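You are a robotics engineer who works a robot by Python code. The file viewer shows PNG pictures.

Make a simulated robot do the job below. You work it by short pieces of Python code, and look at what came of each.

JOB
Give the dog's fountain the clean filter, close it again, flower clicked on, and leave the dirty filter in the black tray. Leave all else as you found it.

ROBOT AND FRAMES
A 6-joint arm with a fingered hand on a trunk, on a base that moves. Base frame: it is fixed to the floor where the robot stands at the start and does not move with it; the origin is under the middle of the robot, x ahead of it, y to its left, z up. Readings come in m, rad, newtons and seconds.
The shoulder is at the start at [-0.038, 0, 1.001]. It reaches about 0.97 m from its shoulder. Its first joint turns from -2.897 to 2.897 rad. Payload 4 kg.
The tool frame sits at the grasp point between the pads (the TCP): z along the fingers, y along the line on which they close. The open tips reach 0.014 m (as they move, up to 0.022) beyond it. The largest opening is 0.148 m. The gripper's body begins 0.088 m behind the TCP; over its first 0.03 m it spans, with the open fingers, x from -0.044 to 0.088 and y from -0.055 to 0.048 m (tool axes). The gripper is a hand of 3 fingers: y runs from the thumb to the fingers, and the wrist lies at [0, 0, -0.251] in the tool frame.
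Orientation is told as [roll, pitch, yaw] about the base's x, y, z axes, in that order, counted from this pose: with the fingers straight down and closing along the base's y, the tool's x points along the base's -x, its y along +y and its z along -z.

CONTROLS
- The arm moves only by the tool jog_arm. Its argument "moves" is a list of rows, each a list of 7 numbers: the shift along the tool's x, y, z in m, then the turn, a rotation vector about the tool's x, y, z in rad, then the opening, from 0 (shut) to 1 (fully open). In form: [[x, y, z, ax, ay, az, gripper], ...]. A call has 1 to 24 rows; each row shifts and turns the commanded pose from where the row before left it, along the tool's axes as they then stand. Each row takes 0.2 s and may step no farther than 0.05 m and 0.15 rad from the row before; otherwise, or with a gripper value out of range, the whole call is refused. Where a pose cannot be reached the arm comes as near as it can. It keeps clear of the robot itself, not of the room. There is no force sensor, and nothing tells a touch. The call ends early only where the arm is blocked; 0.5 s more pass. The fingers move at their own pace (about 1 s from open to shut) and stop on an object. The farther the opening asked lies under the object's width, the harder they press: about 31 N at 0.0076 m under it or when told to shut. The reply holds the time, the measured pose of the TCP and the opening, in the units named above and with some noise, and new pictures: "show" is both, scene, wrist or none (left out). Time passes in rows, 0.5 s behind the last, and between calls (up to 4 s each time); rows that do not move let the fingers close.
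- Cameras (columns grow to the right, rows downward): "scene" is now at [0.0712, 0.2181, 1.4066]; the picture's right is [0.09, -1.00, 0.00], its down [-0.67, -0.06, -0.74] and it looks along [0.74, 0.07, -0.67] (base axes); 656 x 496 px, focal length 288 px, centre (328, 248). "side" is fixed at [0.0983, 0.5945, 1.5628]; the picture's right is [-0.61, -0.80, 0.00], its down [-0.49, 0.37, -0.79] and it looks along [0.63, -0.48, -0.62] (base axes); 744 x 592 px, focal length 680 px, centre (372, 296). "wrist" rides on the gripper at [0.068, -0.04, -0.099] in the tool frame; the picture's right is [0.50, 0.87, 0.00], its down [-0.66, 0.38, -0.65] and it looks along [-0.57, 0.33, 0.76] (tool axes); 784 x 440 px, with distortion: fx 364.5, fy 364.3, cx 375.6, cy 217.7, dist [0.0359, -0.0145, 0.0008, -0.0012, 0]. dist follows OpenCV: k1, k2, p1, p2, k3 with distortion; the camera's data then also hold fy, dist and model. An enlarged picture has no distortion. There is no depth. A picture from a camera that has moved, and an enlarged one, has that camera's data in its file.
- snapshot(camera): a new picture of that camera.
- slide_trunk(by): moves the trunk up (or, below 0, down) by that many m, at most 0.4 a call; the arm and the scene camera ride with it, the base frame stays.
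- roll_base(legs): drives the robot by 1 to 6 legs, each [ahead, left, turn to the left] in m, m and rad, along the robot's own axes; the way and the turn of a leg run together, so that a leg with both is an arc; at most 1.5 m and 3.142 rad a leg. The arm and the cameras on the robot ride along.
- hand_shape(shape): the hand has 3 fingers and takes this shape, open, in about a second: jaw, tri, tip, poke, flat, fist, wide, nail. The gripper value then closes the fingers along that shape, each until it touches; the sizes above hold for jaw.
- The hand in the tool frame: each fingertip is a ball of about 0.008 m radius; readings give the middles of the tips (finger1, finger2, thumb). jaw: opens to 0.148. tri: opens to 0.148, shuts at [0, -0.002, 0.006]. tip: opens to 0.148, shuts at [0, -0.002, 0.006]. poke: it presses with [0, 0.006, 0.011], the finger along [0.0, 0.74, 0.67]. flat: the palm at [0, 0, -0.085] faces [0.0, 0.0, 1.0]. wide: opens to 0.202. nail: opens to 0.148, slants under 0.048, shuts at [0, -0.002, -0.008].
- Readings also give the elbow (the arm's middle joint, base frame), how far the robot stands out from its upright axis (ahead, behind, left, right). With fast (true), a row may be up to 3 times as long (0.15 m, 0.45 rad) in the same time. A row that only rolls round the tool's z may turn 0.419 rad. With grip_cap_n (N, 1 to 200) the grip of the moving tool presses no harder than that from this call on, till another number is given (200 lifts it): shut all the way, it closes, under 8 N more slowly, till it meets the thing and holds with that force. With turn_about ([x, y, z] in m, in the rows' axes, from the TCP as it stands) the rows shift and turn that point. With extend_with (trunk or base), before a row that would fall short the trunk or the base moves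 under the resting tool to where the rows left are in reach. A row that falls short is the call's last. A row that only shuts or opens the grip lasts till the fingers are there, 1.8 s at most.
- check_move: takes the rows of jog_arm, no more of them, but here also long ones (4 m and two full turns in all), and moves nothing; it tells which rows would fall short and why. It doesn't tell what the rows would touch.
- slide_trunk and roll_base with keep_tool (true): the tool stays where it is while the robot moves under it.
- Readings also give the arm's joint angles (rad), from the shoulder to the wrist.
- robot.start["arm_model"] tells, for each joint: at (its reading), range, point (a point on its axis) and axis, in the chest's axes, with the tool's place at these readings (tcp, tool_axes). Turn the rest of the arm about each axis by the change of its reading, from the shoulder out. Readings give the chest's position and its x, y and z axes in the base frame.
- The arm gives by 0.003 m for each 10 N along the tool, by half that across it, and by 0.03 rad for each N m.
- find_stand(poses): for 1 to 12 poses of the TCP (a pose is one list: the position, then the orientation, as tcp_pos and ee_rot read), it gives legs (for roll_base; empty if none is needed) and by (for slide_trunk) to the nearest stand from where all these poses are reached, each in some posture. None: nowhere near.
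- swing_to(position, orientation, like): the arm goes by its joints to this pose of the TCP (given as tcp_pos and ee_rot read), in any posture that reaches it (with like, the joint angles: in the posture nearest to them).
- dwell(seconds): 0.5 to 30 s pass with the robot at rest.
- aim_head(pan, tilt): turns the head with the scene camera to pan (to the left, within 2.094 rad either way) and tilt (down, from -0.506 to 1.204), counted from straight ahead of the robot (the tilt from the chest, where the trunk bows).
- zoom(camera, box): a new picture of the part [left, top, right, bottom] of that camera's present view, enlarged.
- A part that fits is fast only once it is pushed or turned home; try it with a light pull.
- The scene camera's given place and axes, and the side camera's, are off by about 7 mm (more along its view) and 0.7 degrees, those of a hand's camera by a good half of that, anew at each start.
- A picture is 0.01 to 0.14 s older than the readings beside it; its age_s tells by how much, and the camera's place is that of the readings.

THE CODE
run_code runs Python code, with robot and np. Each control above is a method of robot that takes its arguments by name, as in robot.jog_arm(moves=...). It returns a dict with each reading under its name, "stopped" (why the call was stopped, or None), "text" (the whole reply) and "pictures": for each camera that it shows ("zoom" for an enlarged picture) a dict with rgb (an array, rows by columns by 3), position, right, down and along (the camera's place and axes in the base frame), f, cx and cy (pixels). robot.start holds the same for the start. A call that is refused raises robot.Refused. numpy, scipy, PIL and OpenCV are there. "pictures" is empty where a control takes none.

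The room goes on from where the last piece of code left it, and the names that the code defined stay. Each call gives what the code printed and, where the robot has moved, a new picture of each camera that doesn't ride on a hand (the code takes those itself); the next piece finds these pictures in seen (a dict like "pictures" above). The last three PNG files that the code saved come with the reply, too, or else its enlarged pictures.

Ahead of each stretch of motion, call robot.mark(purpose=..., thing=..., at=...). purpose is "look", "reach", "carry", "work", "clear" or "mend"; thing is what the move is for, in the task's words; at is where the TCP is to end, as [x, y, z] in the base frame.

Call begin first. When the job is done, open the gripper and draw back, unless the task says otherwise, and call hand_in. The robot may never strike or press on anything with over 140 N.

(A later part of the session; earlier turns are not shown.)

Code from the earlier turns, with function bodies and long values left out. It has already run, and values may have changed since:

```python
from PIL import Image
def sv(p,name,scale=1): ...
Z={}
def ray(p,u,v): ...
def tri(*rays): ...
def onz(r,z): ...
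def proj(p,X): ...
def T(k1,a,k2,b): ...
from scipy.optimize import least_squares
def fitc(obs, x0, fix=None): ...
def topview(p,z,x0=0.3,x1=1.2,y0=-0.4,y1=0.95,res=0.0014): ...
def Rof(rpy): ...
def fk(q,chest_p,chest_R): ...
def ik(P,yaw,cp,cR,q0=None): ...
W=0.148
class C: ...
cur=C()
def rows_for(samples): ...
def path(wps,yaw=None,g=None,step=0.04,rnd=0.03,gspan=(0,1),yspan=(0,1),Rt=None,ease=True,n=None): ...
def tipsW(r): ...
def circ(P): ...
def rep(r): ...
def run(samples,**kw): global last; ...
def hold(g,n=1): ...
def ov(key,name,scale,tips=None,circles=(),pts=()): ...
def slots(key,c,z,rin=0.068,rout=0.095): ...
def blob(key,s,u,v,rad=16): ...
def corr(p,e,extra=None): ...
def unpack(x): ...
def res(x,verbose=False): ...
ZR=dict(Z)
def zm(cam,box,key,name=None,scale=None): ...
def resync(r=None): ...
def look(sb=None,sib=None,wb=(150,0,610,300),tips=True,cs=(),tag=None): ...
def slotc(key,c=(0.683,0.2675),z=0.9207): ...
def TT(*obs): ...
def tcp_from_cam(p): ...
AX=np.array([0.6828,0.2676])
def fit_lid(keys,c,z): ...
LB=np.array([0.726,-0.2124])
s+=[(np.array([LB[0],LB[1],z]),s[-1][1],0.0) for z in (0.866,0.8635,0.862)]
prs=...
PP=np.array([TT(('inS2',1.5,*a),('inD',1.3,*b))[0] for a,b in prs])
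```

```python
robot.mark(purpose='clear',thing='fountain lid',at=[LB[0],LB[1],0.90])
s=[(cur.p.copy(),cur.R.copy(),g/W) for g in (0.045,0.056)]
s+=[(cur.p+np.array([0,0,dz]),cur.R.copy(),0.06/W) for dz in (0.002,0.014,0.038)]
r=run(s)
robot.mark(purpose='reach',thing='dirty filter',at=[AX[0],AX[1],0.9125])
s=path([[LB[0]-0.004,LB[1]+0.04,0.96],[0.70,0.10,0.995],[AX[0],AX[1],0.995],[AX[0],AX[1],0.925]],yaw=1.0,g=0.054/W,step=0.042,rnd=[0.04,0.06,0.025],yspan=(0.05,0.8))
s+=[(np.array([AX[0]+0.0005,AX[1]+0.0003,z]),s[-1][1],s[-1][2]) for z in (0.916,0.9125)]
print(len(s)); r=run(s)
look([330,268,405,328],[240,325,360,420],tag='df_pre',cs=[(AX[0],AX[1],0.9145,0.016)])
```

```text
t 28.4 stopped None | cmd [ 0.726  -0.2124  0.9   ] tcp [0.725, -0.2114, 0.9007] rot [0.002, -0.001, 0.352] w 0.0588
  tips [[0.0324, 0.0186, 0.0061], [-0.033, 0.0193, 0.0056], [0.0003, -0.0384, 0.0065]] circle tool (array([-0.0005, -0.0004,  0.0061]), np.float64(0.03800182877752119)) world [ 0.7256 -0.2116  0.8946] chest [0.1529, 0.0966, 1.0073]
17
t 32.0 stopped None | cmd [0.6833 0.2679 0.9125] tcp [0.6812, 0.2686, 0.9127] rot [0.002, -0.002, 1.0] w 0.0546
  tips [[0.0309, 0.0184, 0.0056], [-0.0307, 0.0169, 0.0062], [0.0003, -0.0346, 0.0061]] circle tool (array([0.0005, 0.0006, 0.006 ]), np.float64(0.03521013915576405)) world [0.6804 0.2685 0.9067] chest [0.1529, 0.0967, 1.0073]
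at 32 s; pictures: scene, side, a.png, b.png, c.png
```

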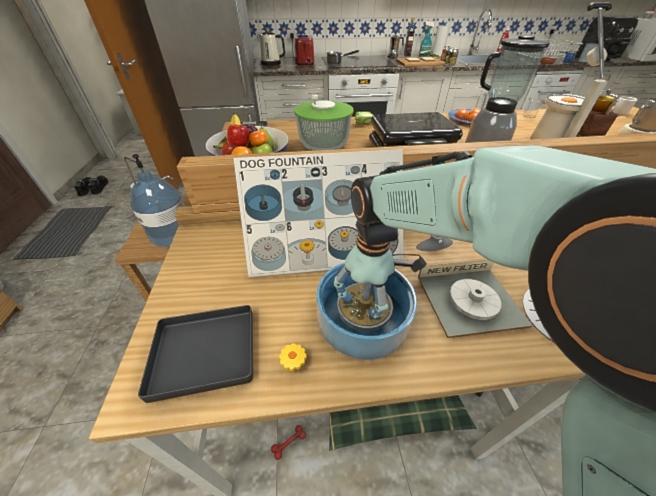

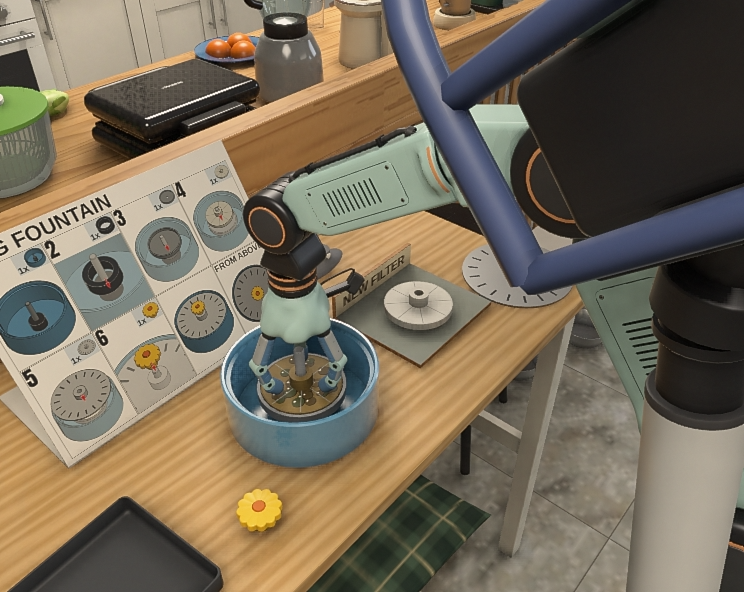

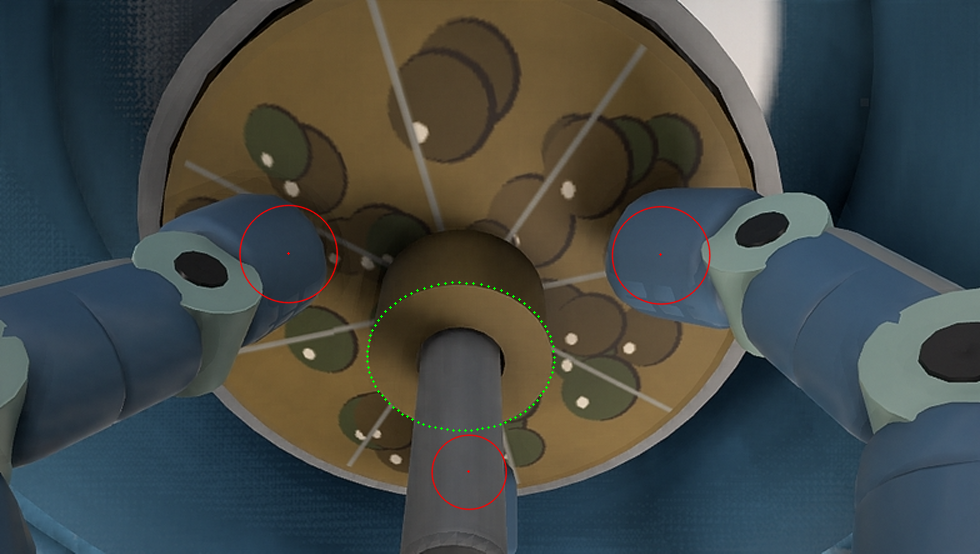

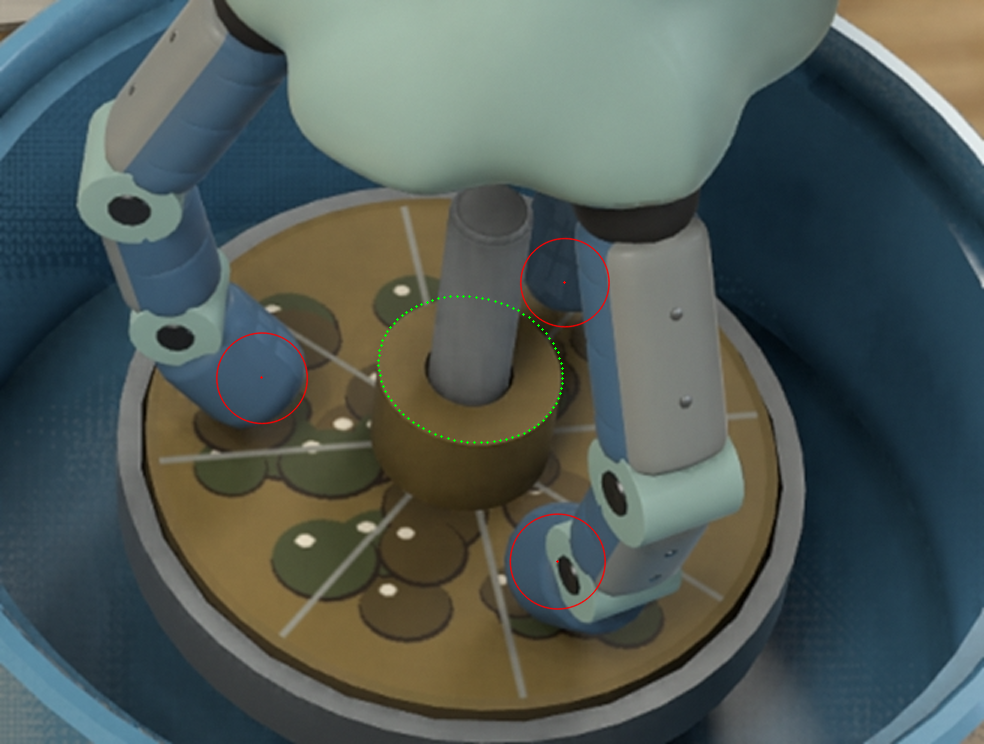

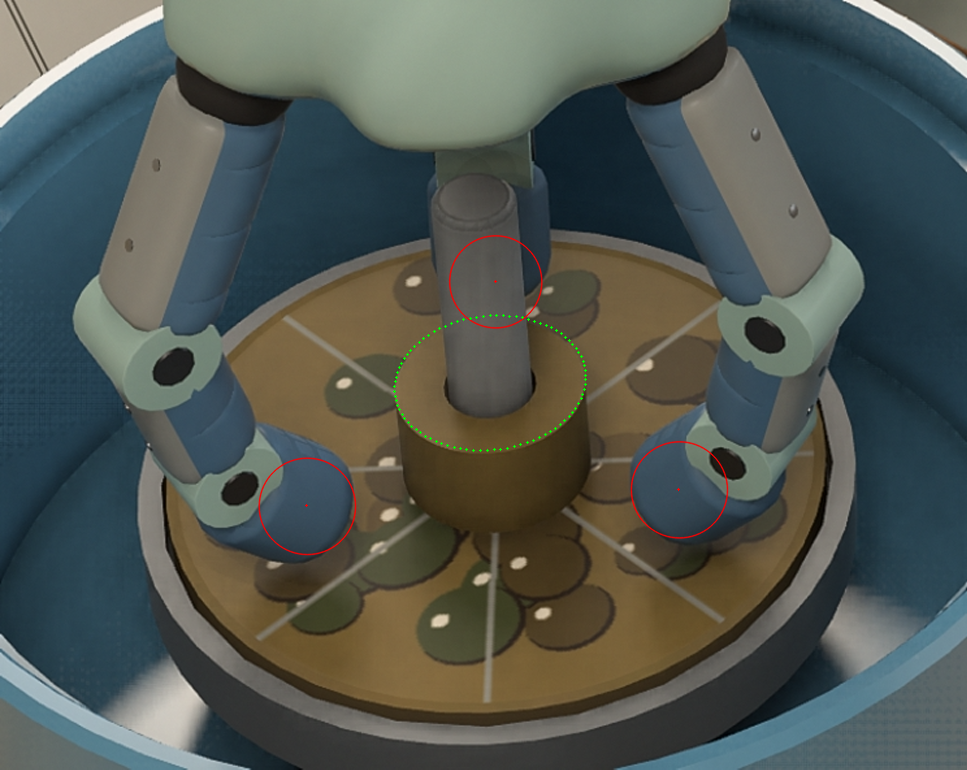

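```python
robot.mark(purpose='carry',thing='dirty filter',at=[0.565,0.595,0.88])
r=run(hold(0.0),grip_cap_n=20)
s=[(cur.p+np.array([-0.0008*min(1,dz/0.009),0,dz]),cur.R.copy(),0.0) for dz in (0.003,0.009,0.018,0.03,0.044,0.058,0.072,0.085,0.094)]
r=run(s)
look([310,235,425,360],[215,275,390,450],wb=(100,0,680,340),tag='df_up')
```

```text
t 33.5 stopped None | cmd [0.6833 0.2679 0.9125] tcp [0.6811, 0.2686, 0.913] rot [0.002, -0.002, 1.0] w 0.0291
  tips [[0.0181, 0.0094, 0.0061], [-0.019, 0.0095, 0.0053], [0.0008, -0.023, 0.0064]] circle tool (array([-0.0005, -0.0015,  0.0059]), np.float64(0.021539904078398904)) world [0.6826 0.2682 0.9071] chest [0.1529, 0.0967, 1.0073]
t 35.8 stopped None | cmd [0.6825 0.2679 1.0065] tcp [0.682, 0.2682, 1.0065] rot [0.002, -0.004, 1.0] w 0.0281
  tips [[0.017, 0.0104, 0.0054], [-0.0184, 0.0096, 0.0055], [-0.0002, -0.0218, 0.0035]] circle tool (array([-0.0005, -0.001 ,  0.0048]), np.float64(0.020829951873449777)) world [0.6831 0.2681 1.0017] chest [0.1529, 0.0967, 1.0073]
at 36 s; pictures: scene, side, a.png, b.png, c.png
```

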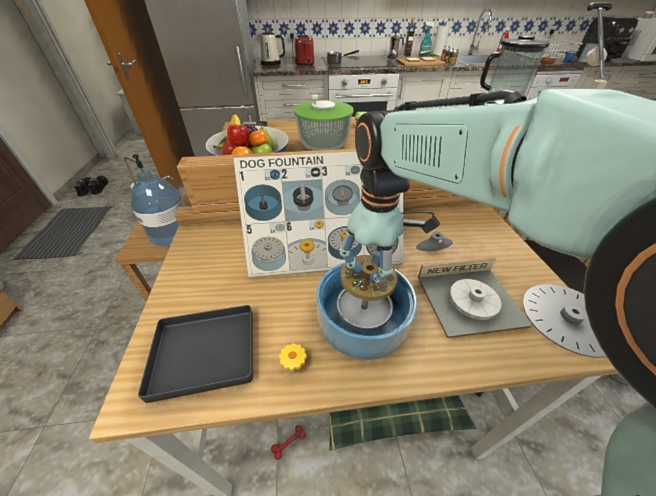

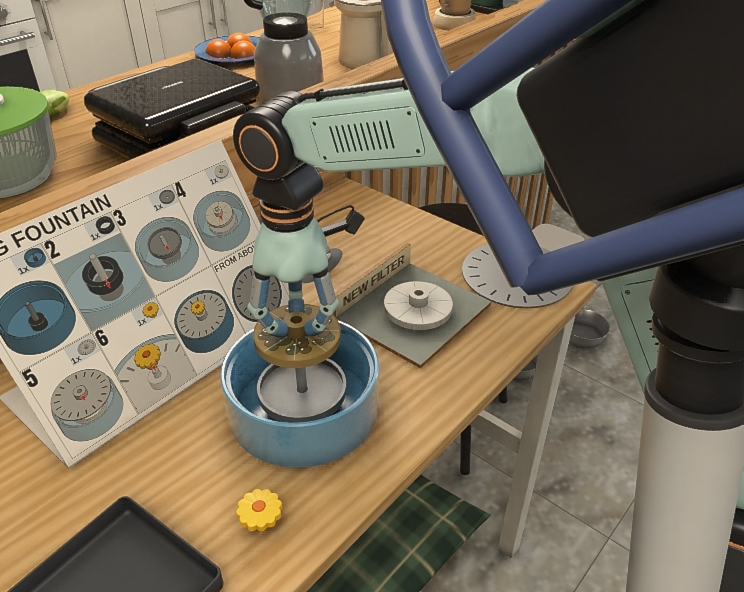

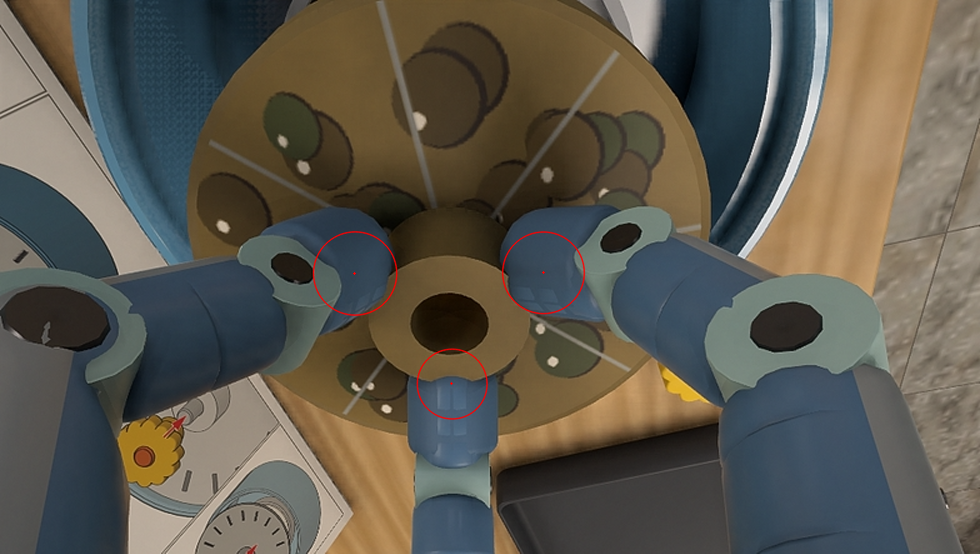

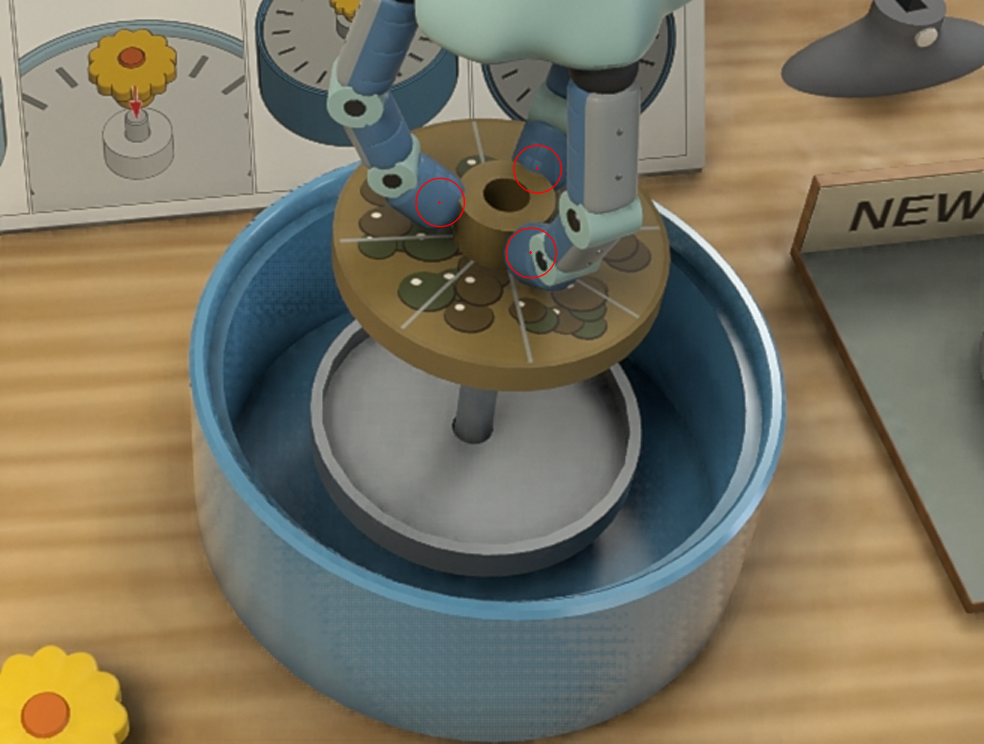

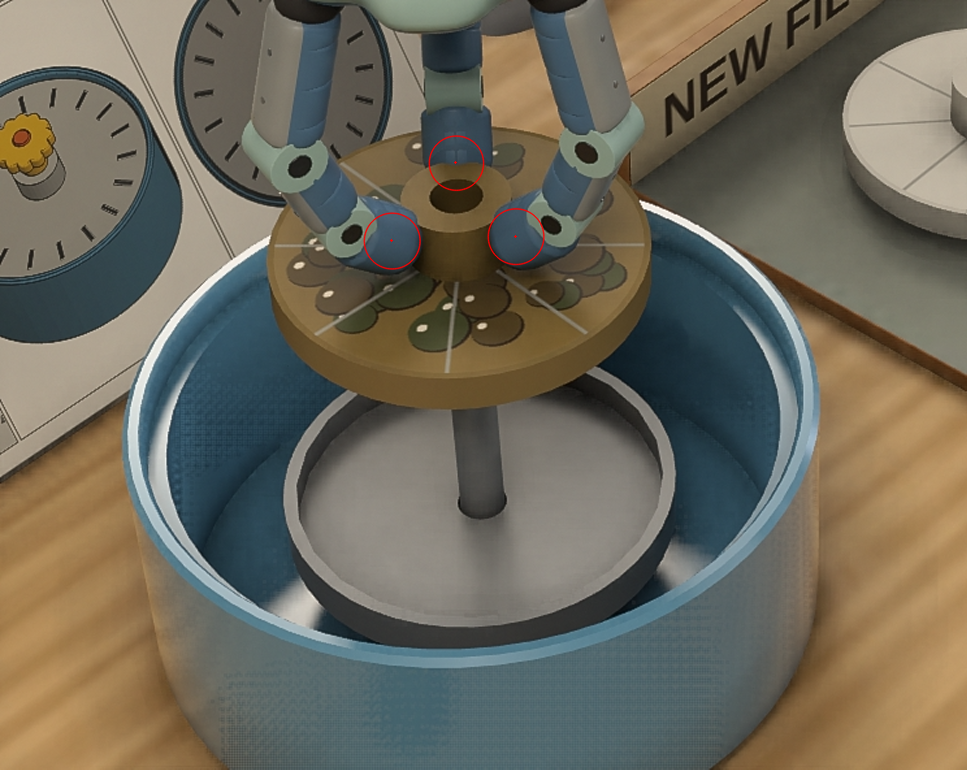

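```python
prs=[((530,361),(586,333)),((402,328),(447,372)),((341,240),(316,333)),((638,317),(644,244))]
PP=np.array([TT(('df_upS',1.5,*a),('df_upD',1.3,*b))[0] for a,b in prs]); print(PP)
print('hole',TT(('df_upS',1.5,506,195),('df_upD',1.3,456,196),('df_upW',1.25,449,323)))
print('bot',fitc([('df_upS',1.5,[(520,391),(420,368),(610,367)]),('df_upD',1.3,[(460,409),(350,389),(570,382)])],[.683,.268,.977,.0553],fix=[0,1,3]))
print('holder floor',fitc([('df_upS',1.5,[(473,443),(453,425),(493,428)]),('df_upD',1.3,[(482,519),(458,503),(507,501)])],[.6828,.2676,.884,.0076],fix=[0,1]))
TR=np.array([0.566,0.595])
s=path([[0.64,0.39,1.0065],[TR[0],TR[1],0.975],[TR[0],TR[1],0.888]],step=0.04,rnd=[0.06,0.045])
s+=[(np.array([TR[0],TR[1],z]),s[-1][1],0.0) for z in (0.882,0.879,0.877)]
c=robot.check_move(moves=rows_for(s)); print(len(s),c['text'])
```

```text
[[0.6293 0.2595 0.9892]
 [0.6387 0.2995 0.9897]
 [0.674  0.3207 0.9902]
 [0.65   0.2248 0.9895]]
hole (array([0.6832, 0.2672, 1.0069]), [np.float64(0.0005154222020930765), np.float64(0.00026462971772753713), np.float64(0.0005264784633294146)])
bot (array([0.683 , 0.268 , 0.976 , 0.0553]), np.float64(0.6))
holder floor (array([0.6828, 0.2676, 0.8819, 0.0076]), np.float64(0.26))
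15 every row is in reach
fingertips at the last pose, as now bent (base frame): [[0.548, 0.586, 0.871], [0.568, 0.615, 0.872], [0.584, 0.583, 0.872]]
at 36 s; pictures: scene, side
```

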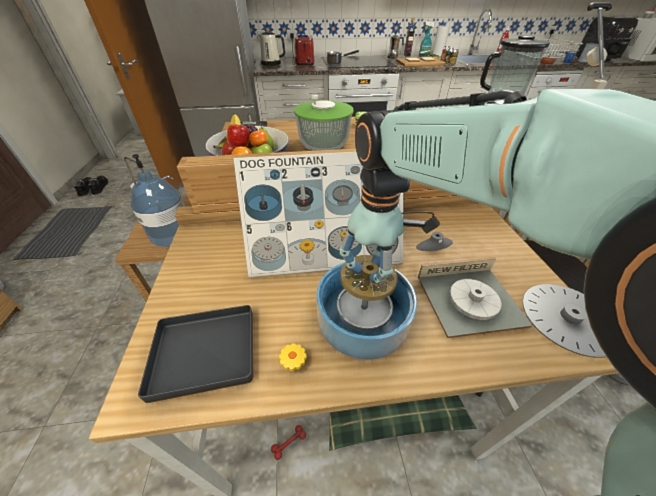

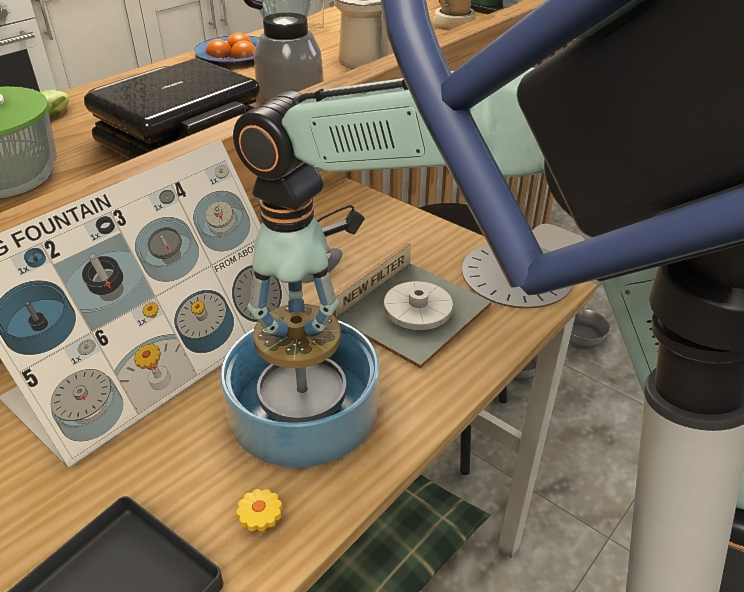

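```python
robot.mark(purpose='carry',thing='dirty filter',at=[TR[0],TR[1],0.877])
r=run(s)
look([130,295,270,410],[0,470,240,592],wb=(0,0,784,440),tag='df_dn')
```

```text
t 39.1 stopped None | cmd [0.566 0.595 0.877] tcp [0.5658, 0.5971, 0.8771] rot [0.002, -0.002, 1.0] w 0.0283
  tips [[0.017, 0.0104, 0.0054], [-0.0167, 0.0101, 0.0052], [0.0002, -0.0212, 0.0052]] circle tool (array([ 0.0002, -0.001 ,  0.0053]), np.float64(0.020239409113693027)) world [0.5665 0.5964 0.8718] chest [0.1529, 0.0967, 1.0073]
at 39 s; pictures: scene, side, a.png, b.png, c.png
```

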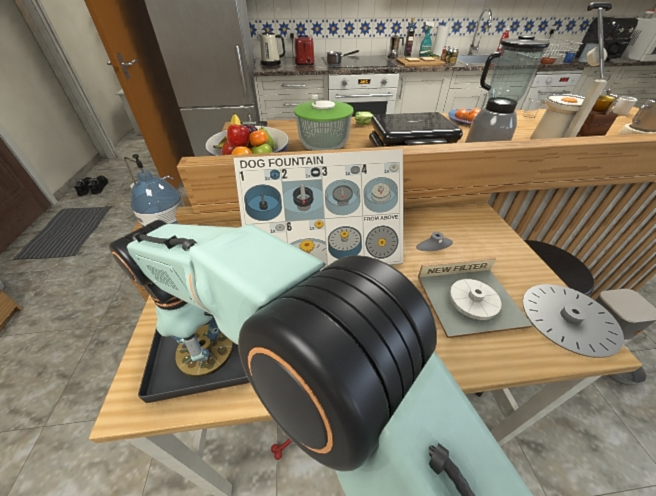

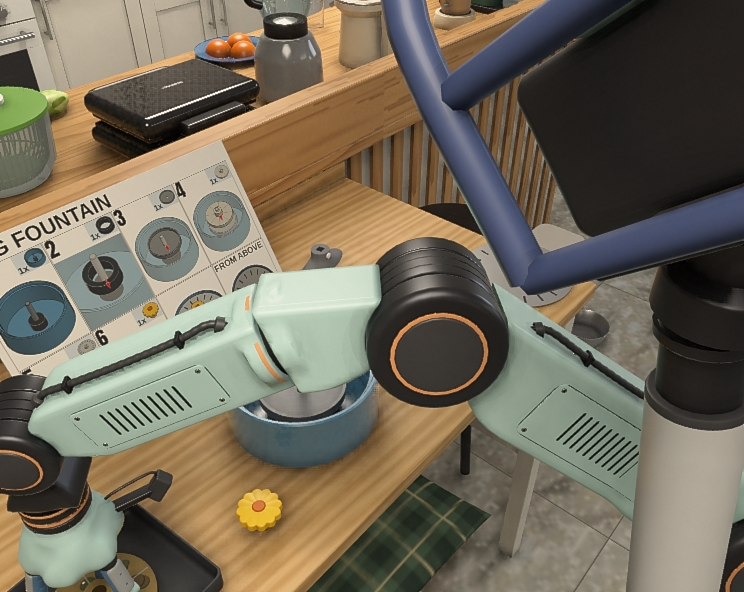

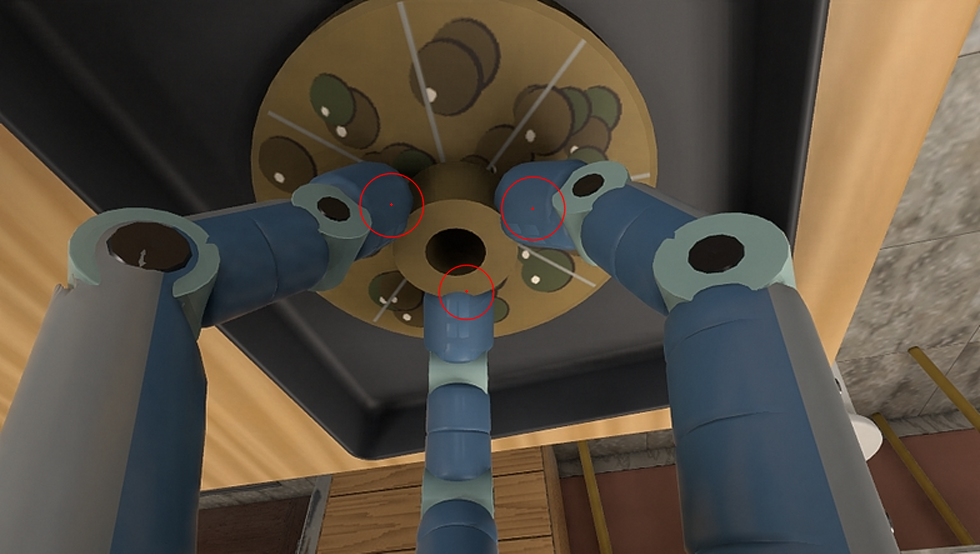

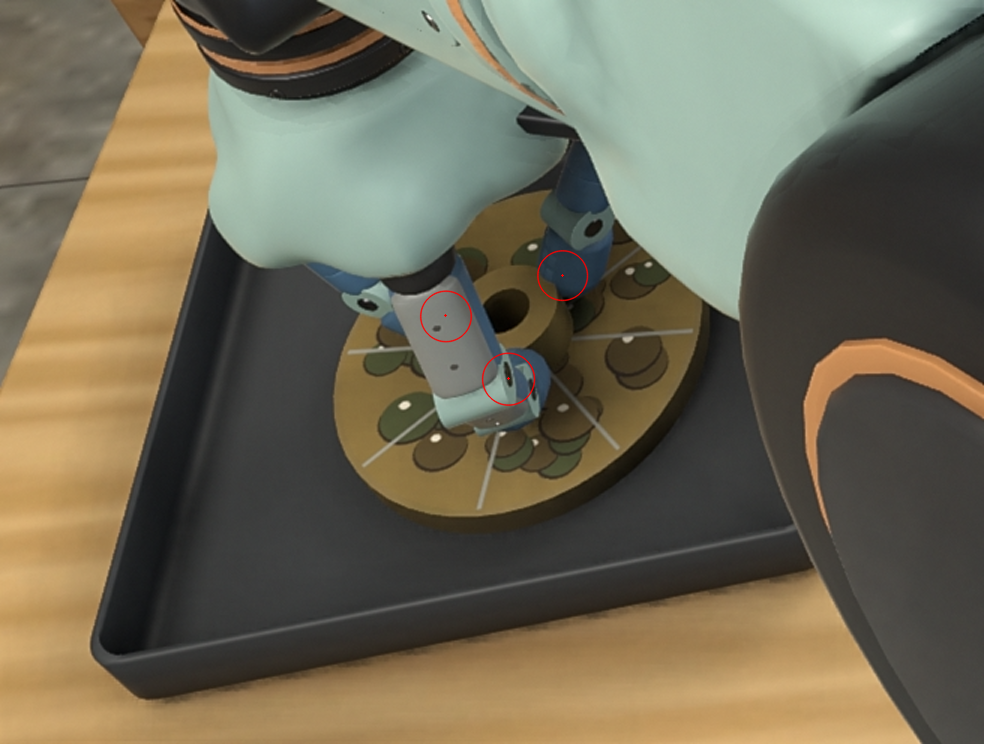

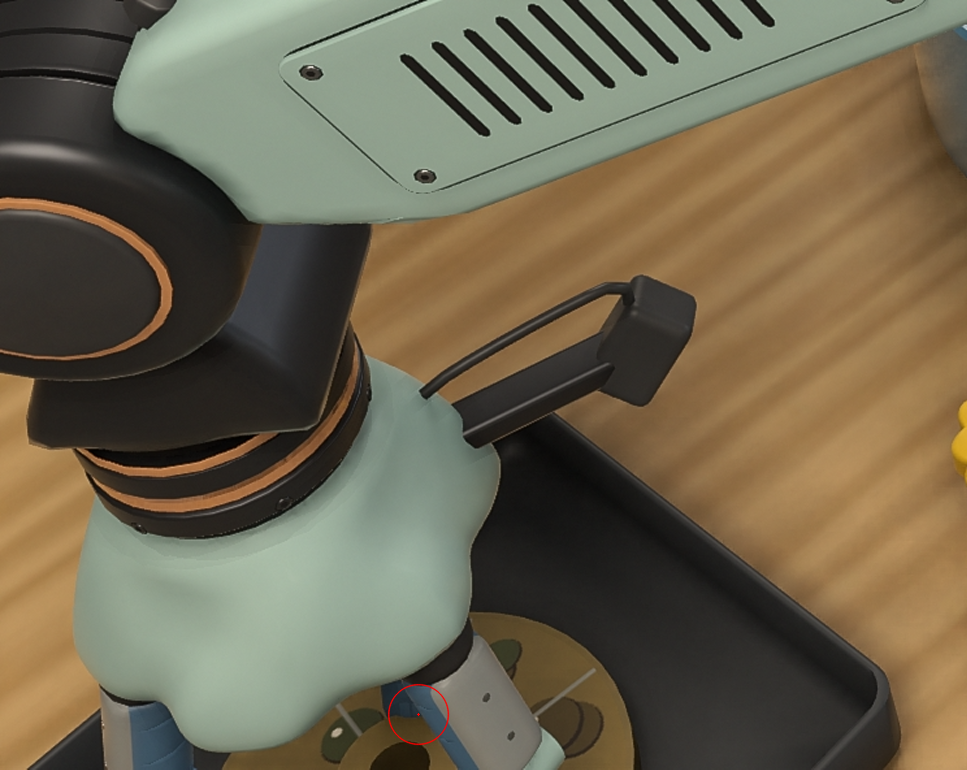

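```python
zm('scene',[442,268,510,328],'nfS','b.png')
sv(ZR['w0_n'],'a.png',1.25)
prs=[((292,466),(403,470)),((380,539),(542,499)),((514,560),(667,455)),((607,517),(696,372)),((606,439),(623,296)),((516,372),(492,271)),((391,354),(374,311)),((301,391),(335,390))]
PP=np.array([TT(('sc_nc',1.5,*a),('si_nc',1.3,*b))[0] for a,b in prs]); print(PP,PP.mean(0))
im=Image.fromarray(ZR['w0_n']['rgb']).crop((240,110,520,310)).resize((980,700),Image.LANCZOS); im.save('c.png')
```

```text
[[ 0.7325  0.0571  0.8695]
 [ 0.6997  0.0326  0.8683]
 [ 0.6912 -0.0074  0.8701]
 [ 0.7151 -0.0405  0.8697]
 [ 0.7562 -0.0482  0.8692]
 [ 0.7897 -0.0242  0.8696]
 [ 0.7959  0.0171  0.8696]
 [ 0.7733  0.0499  0.8692]] [0.7442 0.0046 0.8694]
at 39 s; pictures: b.png, a.png, c.png
```

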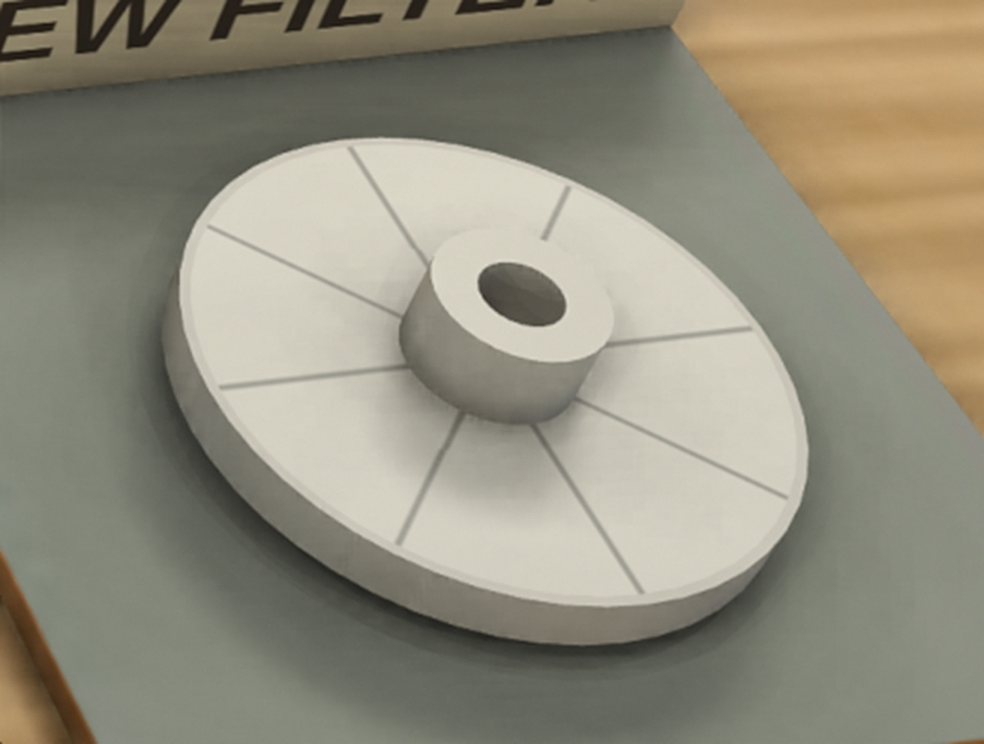

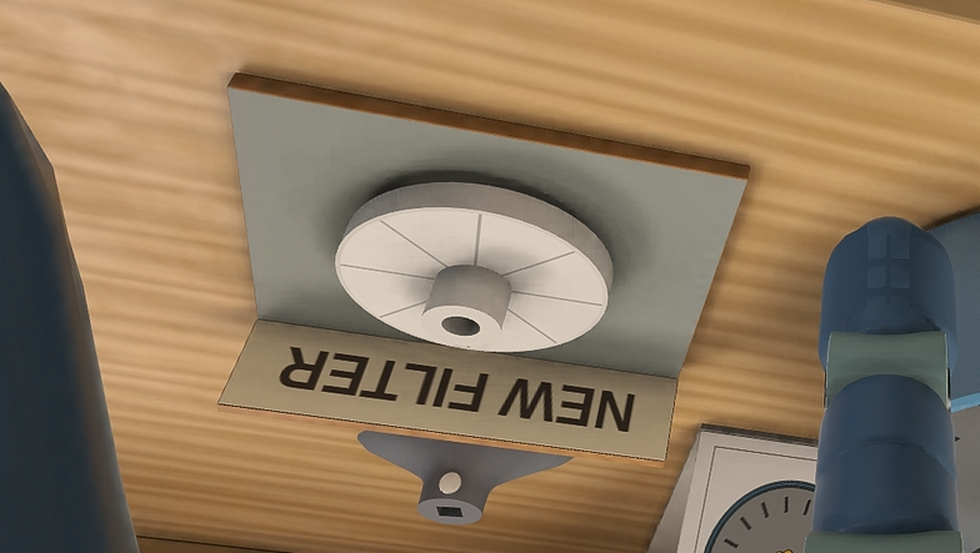

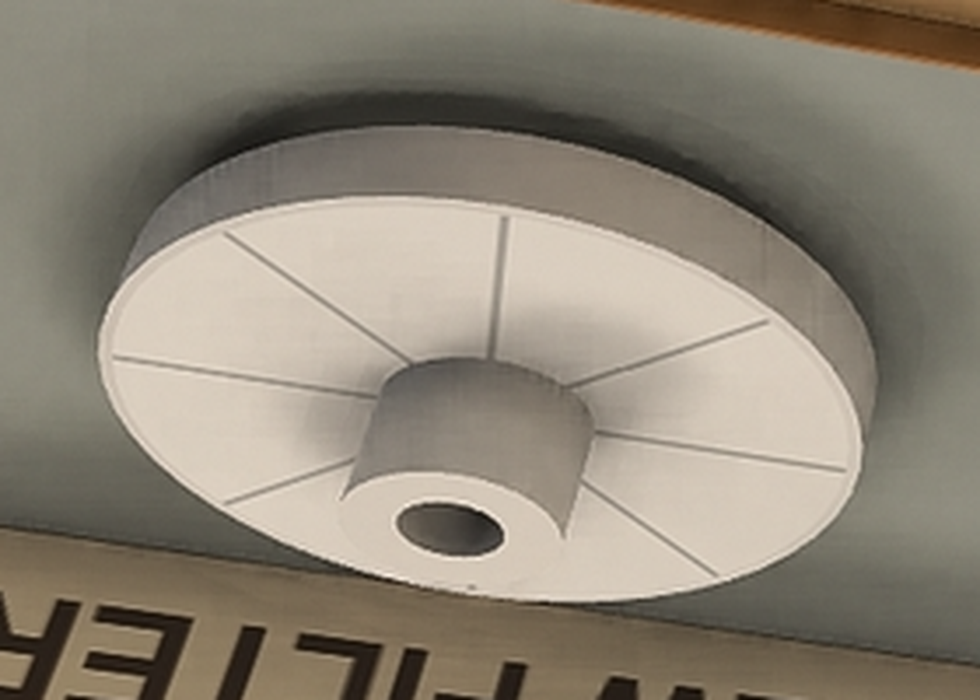

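```python
NF=np.array([0.7446,0.0044])
robot.mark(purpose='clear',thing='dirty filter',at=[TR[0],TR[1],0.915])
s=[(cur.p.copy(),cur.R.copy(),g/W) for g in (0.037,0.048)]
s+=[(cur.p+np.array([0,0,dz]),cur.R.copy(),0.054/W) for dz in (0.002,0.014,0.038)]
r=run(s)
robot.mark(purpose='reach',thing='clean filter',at=[NF[0],NF[1],0.886])
s=path([[TR[0]+0.008,TR[1]-0.03,0.975],[0.64,0.35,1.0],[0.70,0.15,0.995],[NF[0],NF[1],0.965],[NF[0],NF[1],0.899]],yaw=0.9,step=0.045,rnd=[0.04,0.06,0.06,0.035],yspan=(0.05,0.8))
s+=[(np.array([NF[0]+0.001,NF[1],z]),s[-1][1],s[-1][2]) for z in (0.890,0.886)]
print(len(s)); r=run(s)
look([435,258,525,330],[365,250,475,340],tag='nf_pre',cs=[(NF[0],NF[1],0.8877,0.016)])
```

```text
t 41.6 stopped None | cmd [0.566 0.595 0.915] tcp [0.5666, 0.5958, 0.9144] rot [0.002, -0.004, 1.0] w 0.0547
  tips [[0.0298, 0.0174, 0.0057], [-0.03, 0.0168, 0.0055], [0.0003, -0.0351, 0.0062]] circle tool (array([ 0.0001, -0.0004,  0.0058]), np.float64(0.03466471601363297)) world [0.5669 0.5955 0.9086] chest [0.1529, 0.0967, 1.0073]
20
t 46.1 stopped None | cmd [0.7456 0.0044 0.886 ] tcp [0.7455, 0.0036, 0.8849] rot [0.001, 0.003, 0.901] w 0.0547
  tips [[0.0298, 0.0174, 0.0057], [-0.03, 0.0168, 0.0055], [0.0003, -0.0351, 0.0062]] circle tool (array([ 0.0001, -0.0004,  0.0058]), np.float64(0.03466471601363297)) world [0.7458 0.0033 0.8791] chest [0.1528, 0.0967, 1.0073]
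at 46 s; pictures: scene, side, a.png, b.png, c.png
```

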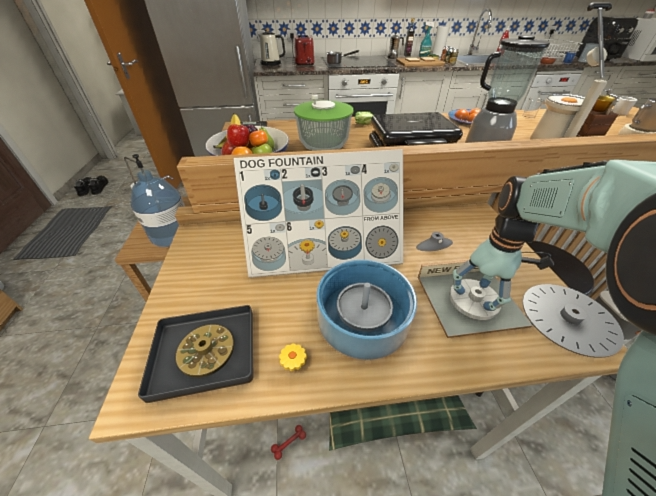

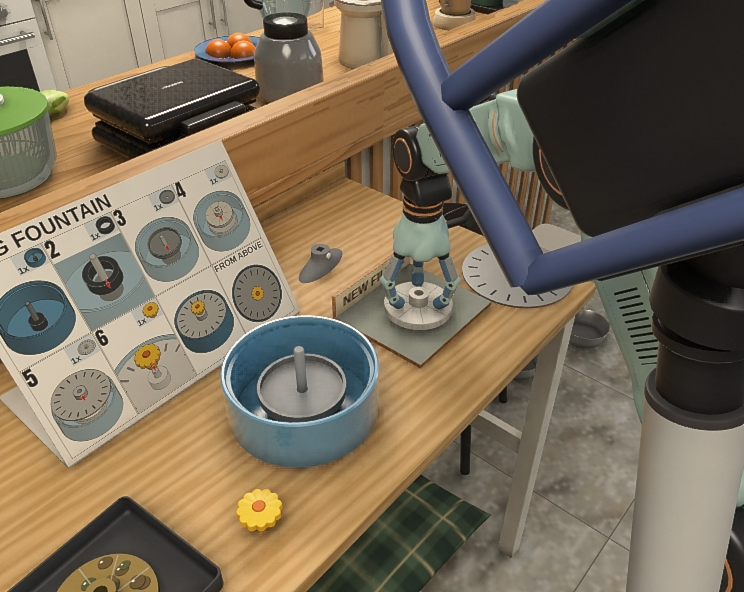

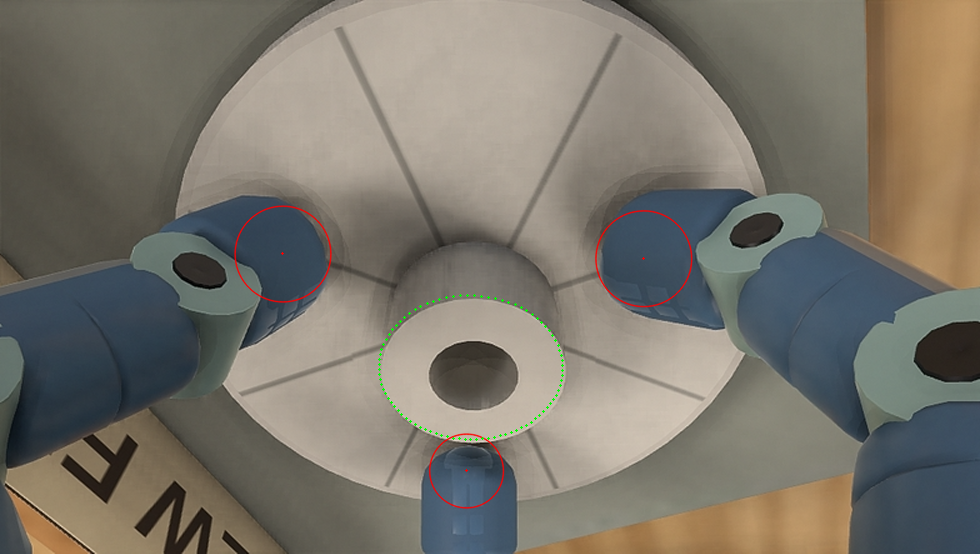

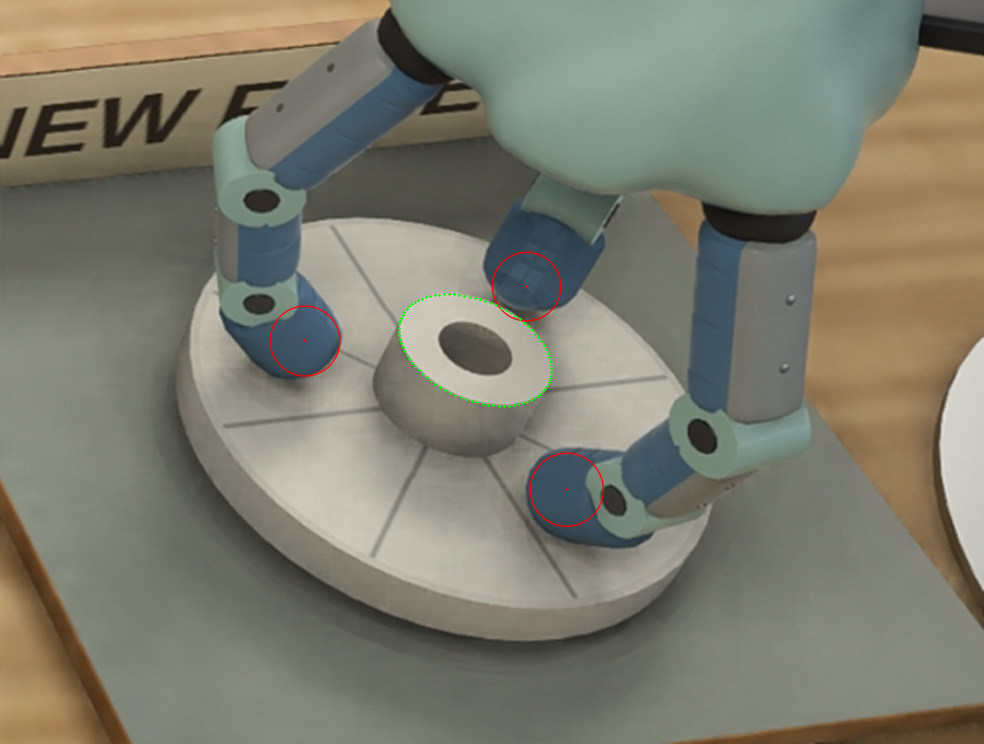

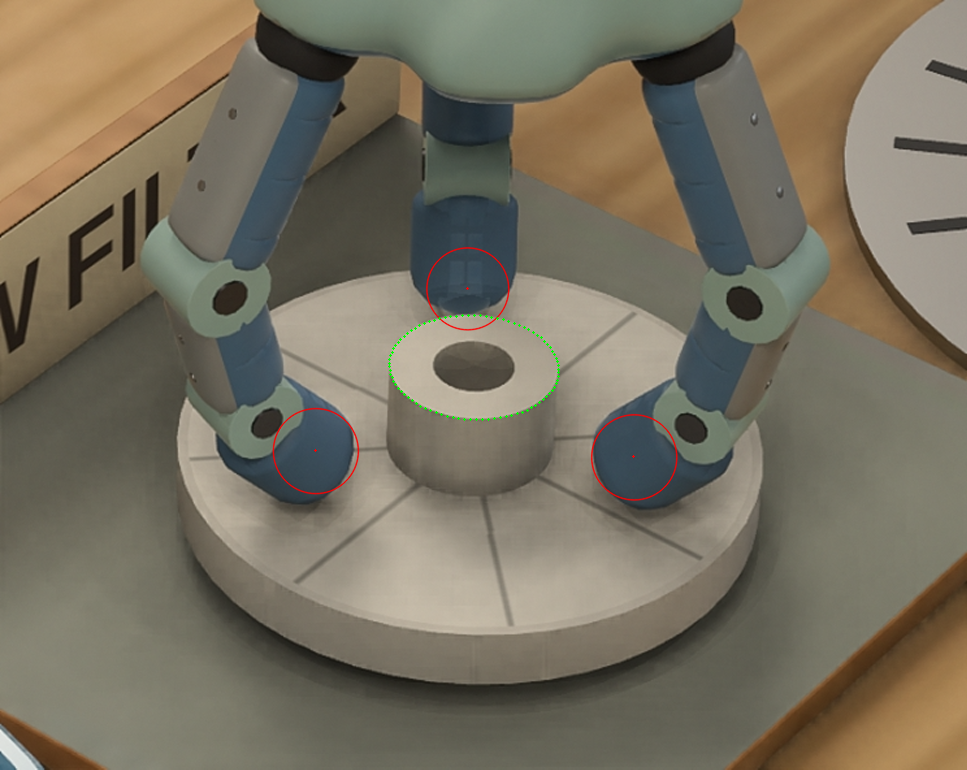

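```python
zm('scene',[345,272,388,318],'eS'); zm('side',[265,338,340,402],'eD')
robot.mark(purpose='carry',thing='clean filter',at=[AX[0],AX[1],0.912])
r=run([(cur.p+np.array([-0.0003,0.0003,0.0005]),cur.R.copy(),0.0)],grip_cap_n=20)
s=[(cur.p+np.array([0,0,dz]),cur.R.copy(),0.0) for dz in (0.004,0.014)]
p0=cur.p.copy(); cur.p=s[-1][0].copy()
s+=path([[NF[0],NF[1],1.008],[AX[0],AX[1]-0.0005,1.008],[AX[0],AX[1],1.002]],yaw=1.0,step=0.035,rnd=[0.06,0.005],yspan=(0.3,0.8))
cur.p=p0
print(len(s)); r=run(s)
look([330,245,412,310],[240,295,360,400],wb=(100,0,680,340),tag='nf_h1',tips=False)
```

```text
t 47.9 stopped None | cmd [0.7453 0.0047 0.8865] tcp [0.7441, 0.0057, 0.8861] rot [0.001, 0.003, 0.901] w 0.0283
  tips [[0.0159, 0.0082, 0.0054], [-0.0185, 0.0107, 0.0047], [-0.0007, -0.0212, 0.005]] circle tool (array([-0.0021, -0.001 ,  0.005 ]), np.float64(0.020201797840814852)) world [0.7462 0.0067 0.8811] chest [0.1529, 0.0967, 1.0073]
14
t 51.3 stopped None | cmd [0.6828 0.2676 1.002 ] tcp [0.6842, 0.2679, 1.001] rot [0.0, -0.001, 0.997] w 0.0
  tips [[0.0047, 0.0028, 0.0059], [-0.0056, 0.0034, 0.0061], [-0.0007, -0.0072, 0.0053]] circle tool (array([-0.0007, -0.0008,  0.0058]), np.float64(0.006444336559234192)) world [0.6852 0.2681 0.9952] chest [0.1528, 0.0966, 1.0073]
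at 51 s; pictures: scene, side, a.png, b.png, c.png
```

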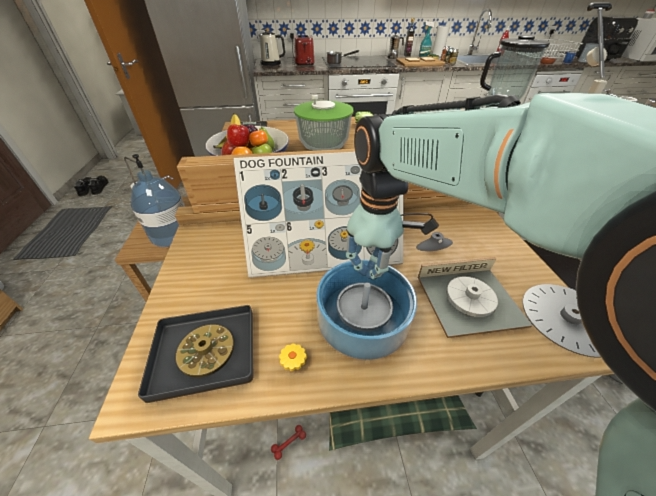

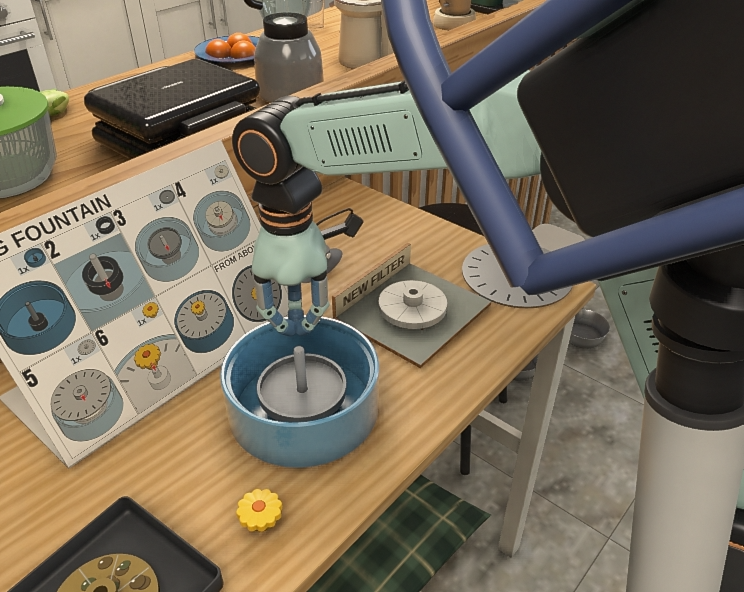

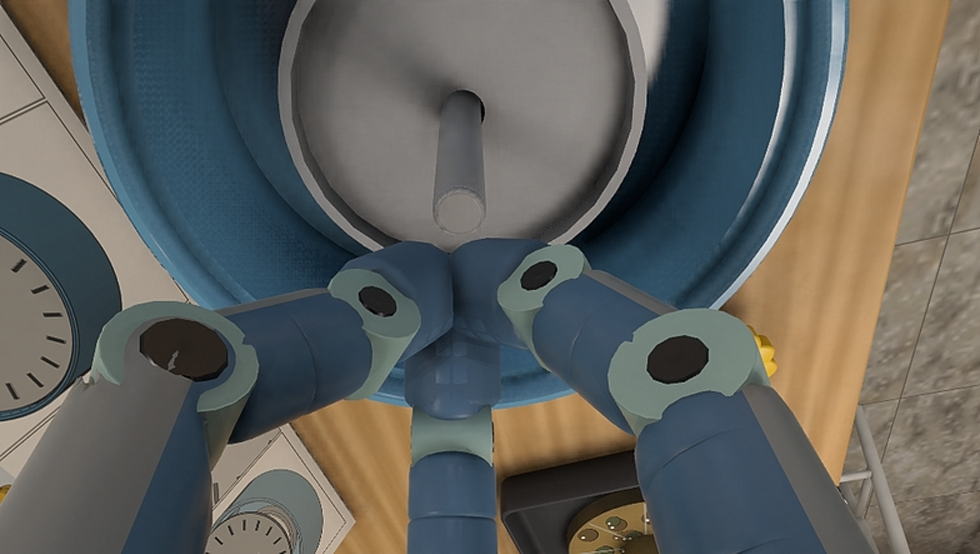

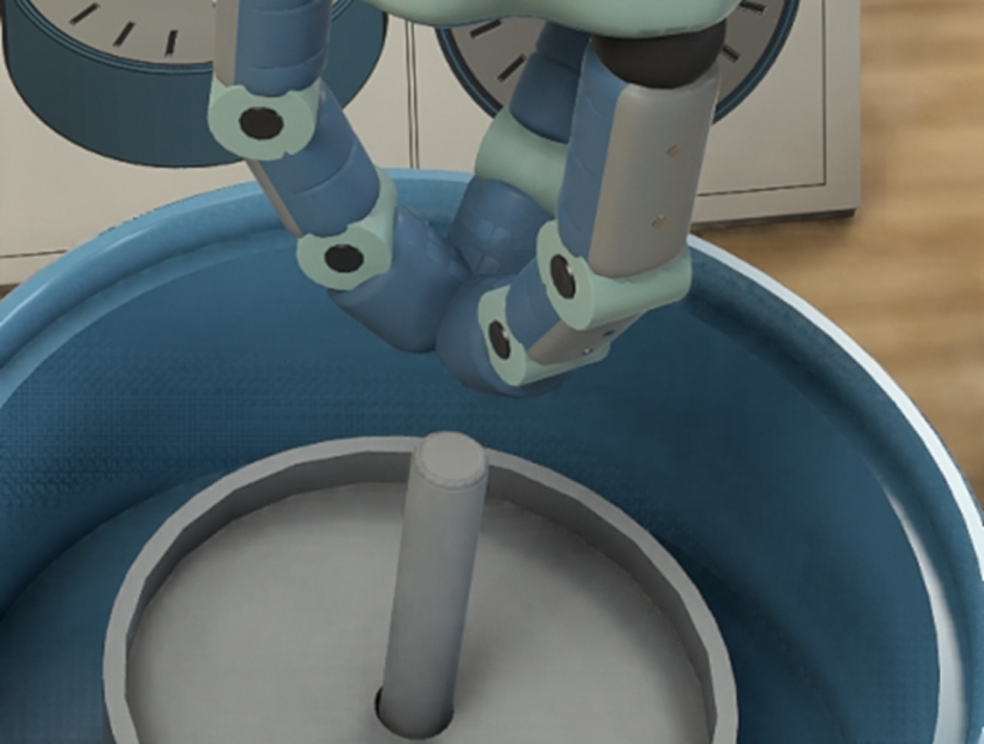

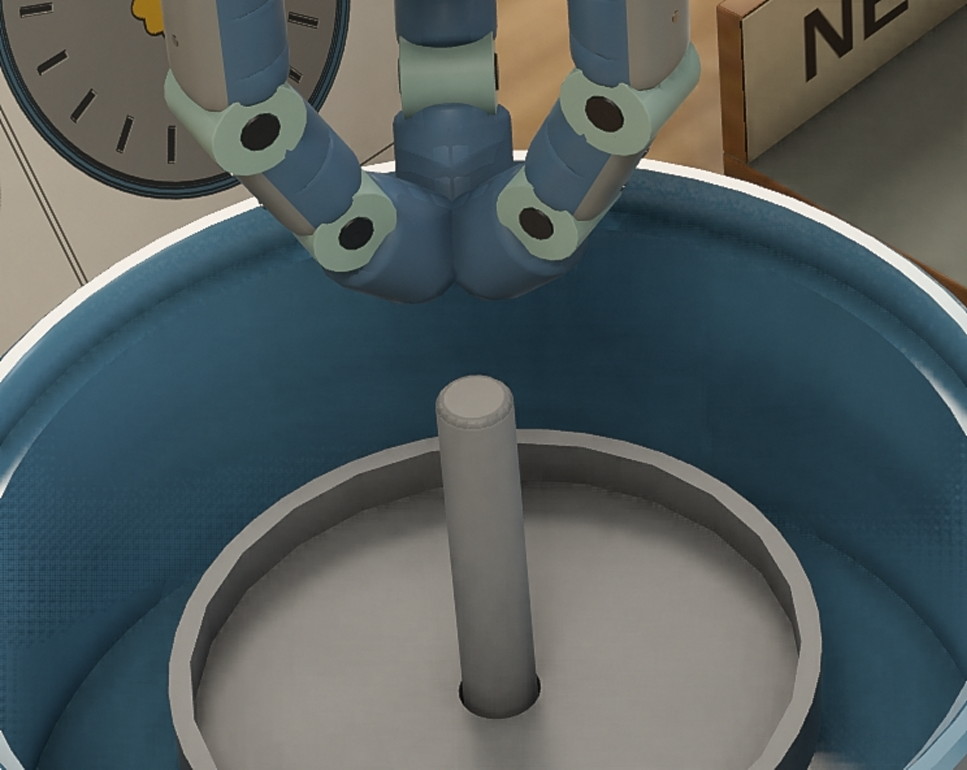

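```python
zm('scene',[432,258,520,335],'n2S','b.png'); zm('side',[360,258,470,345],'n2D','c.png')
zm('side',[325,235,500,370],'n2D2','a.png')
```

```text
at 51 s; pictures: b.png, c.png, a.png
```

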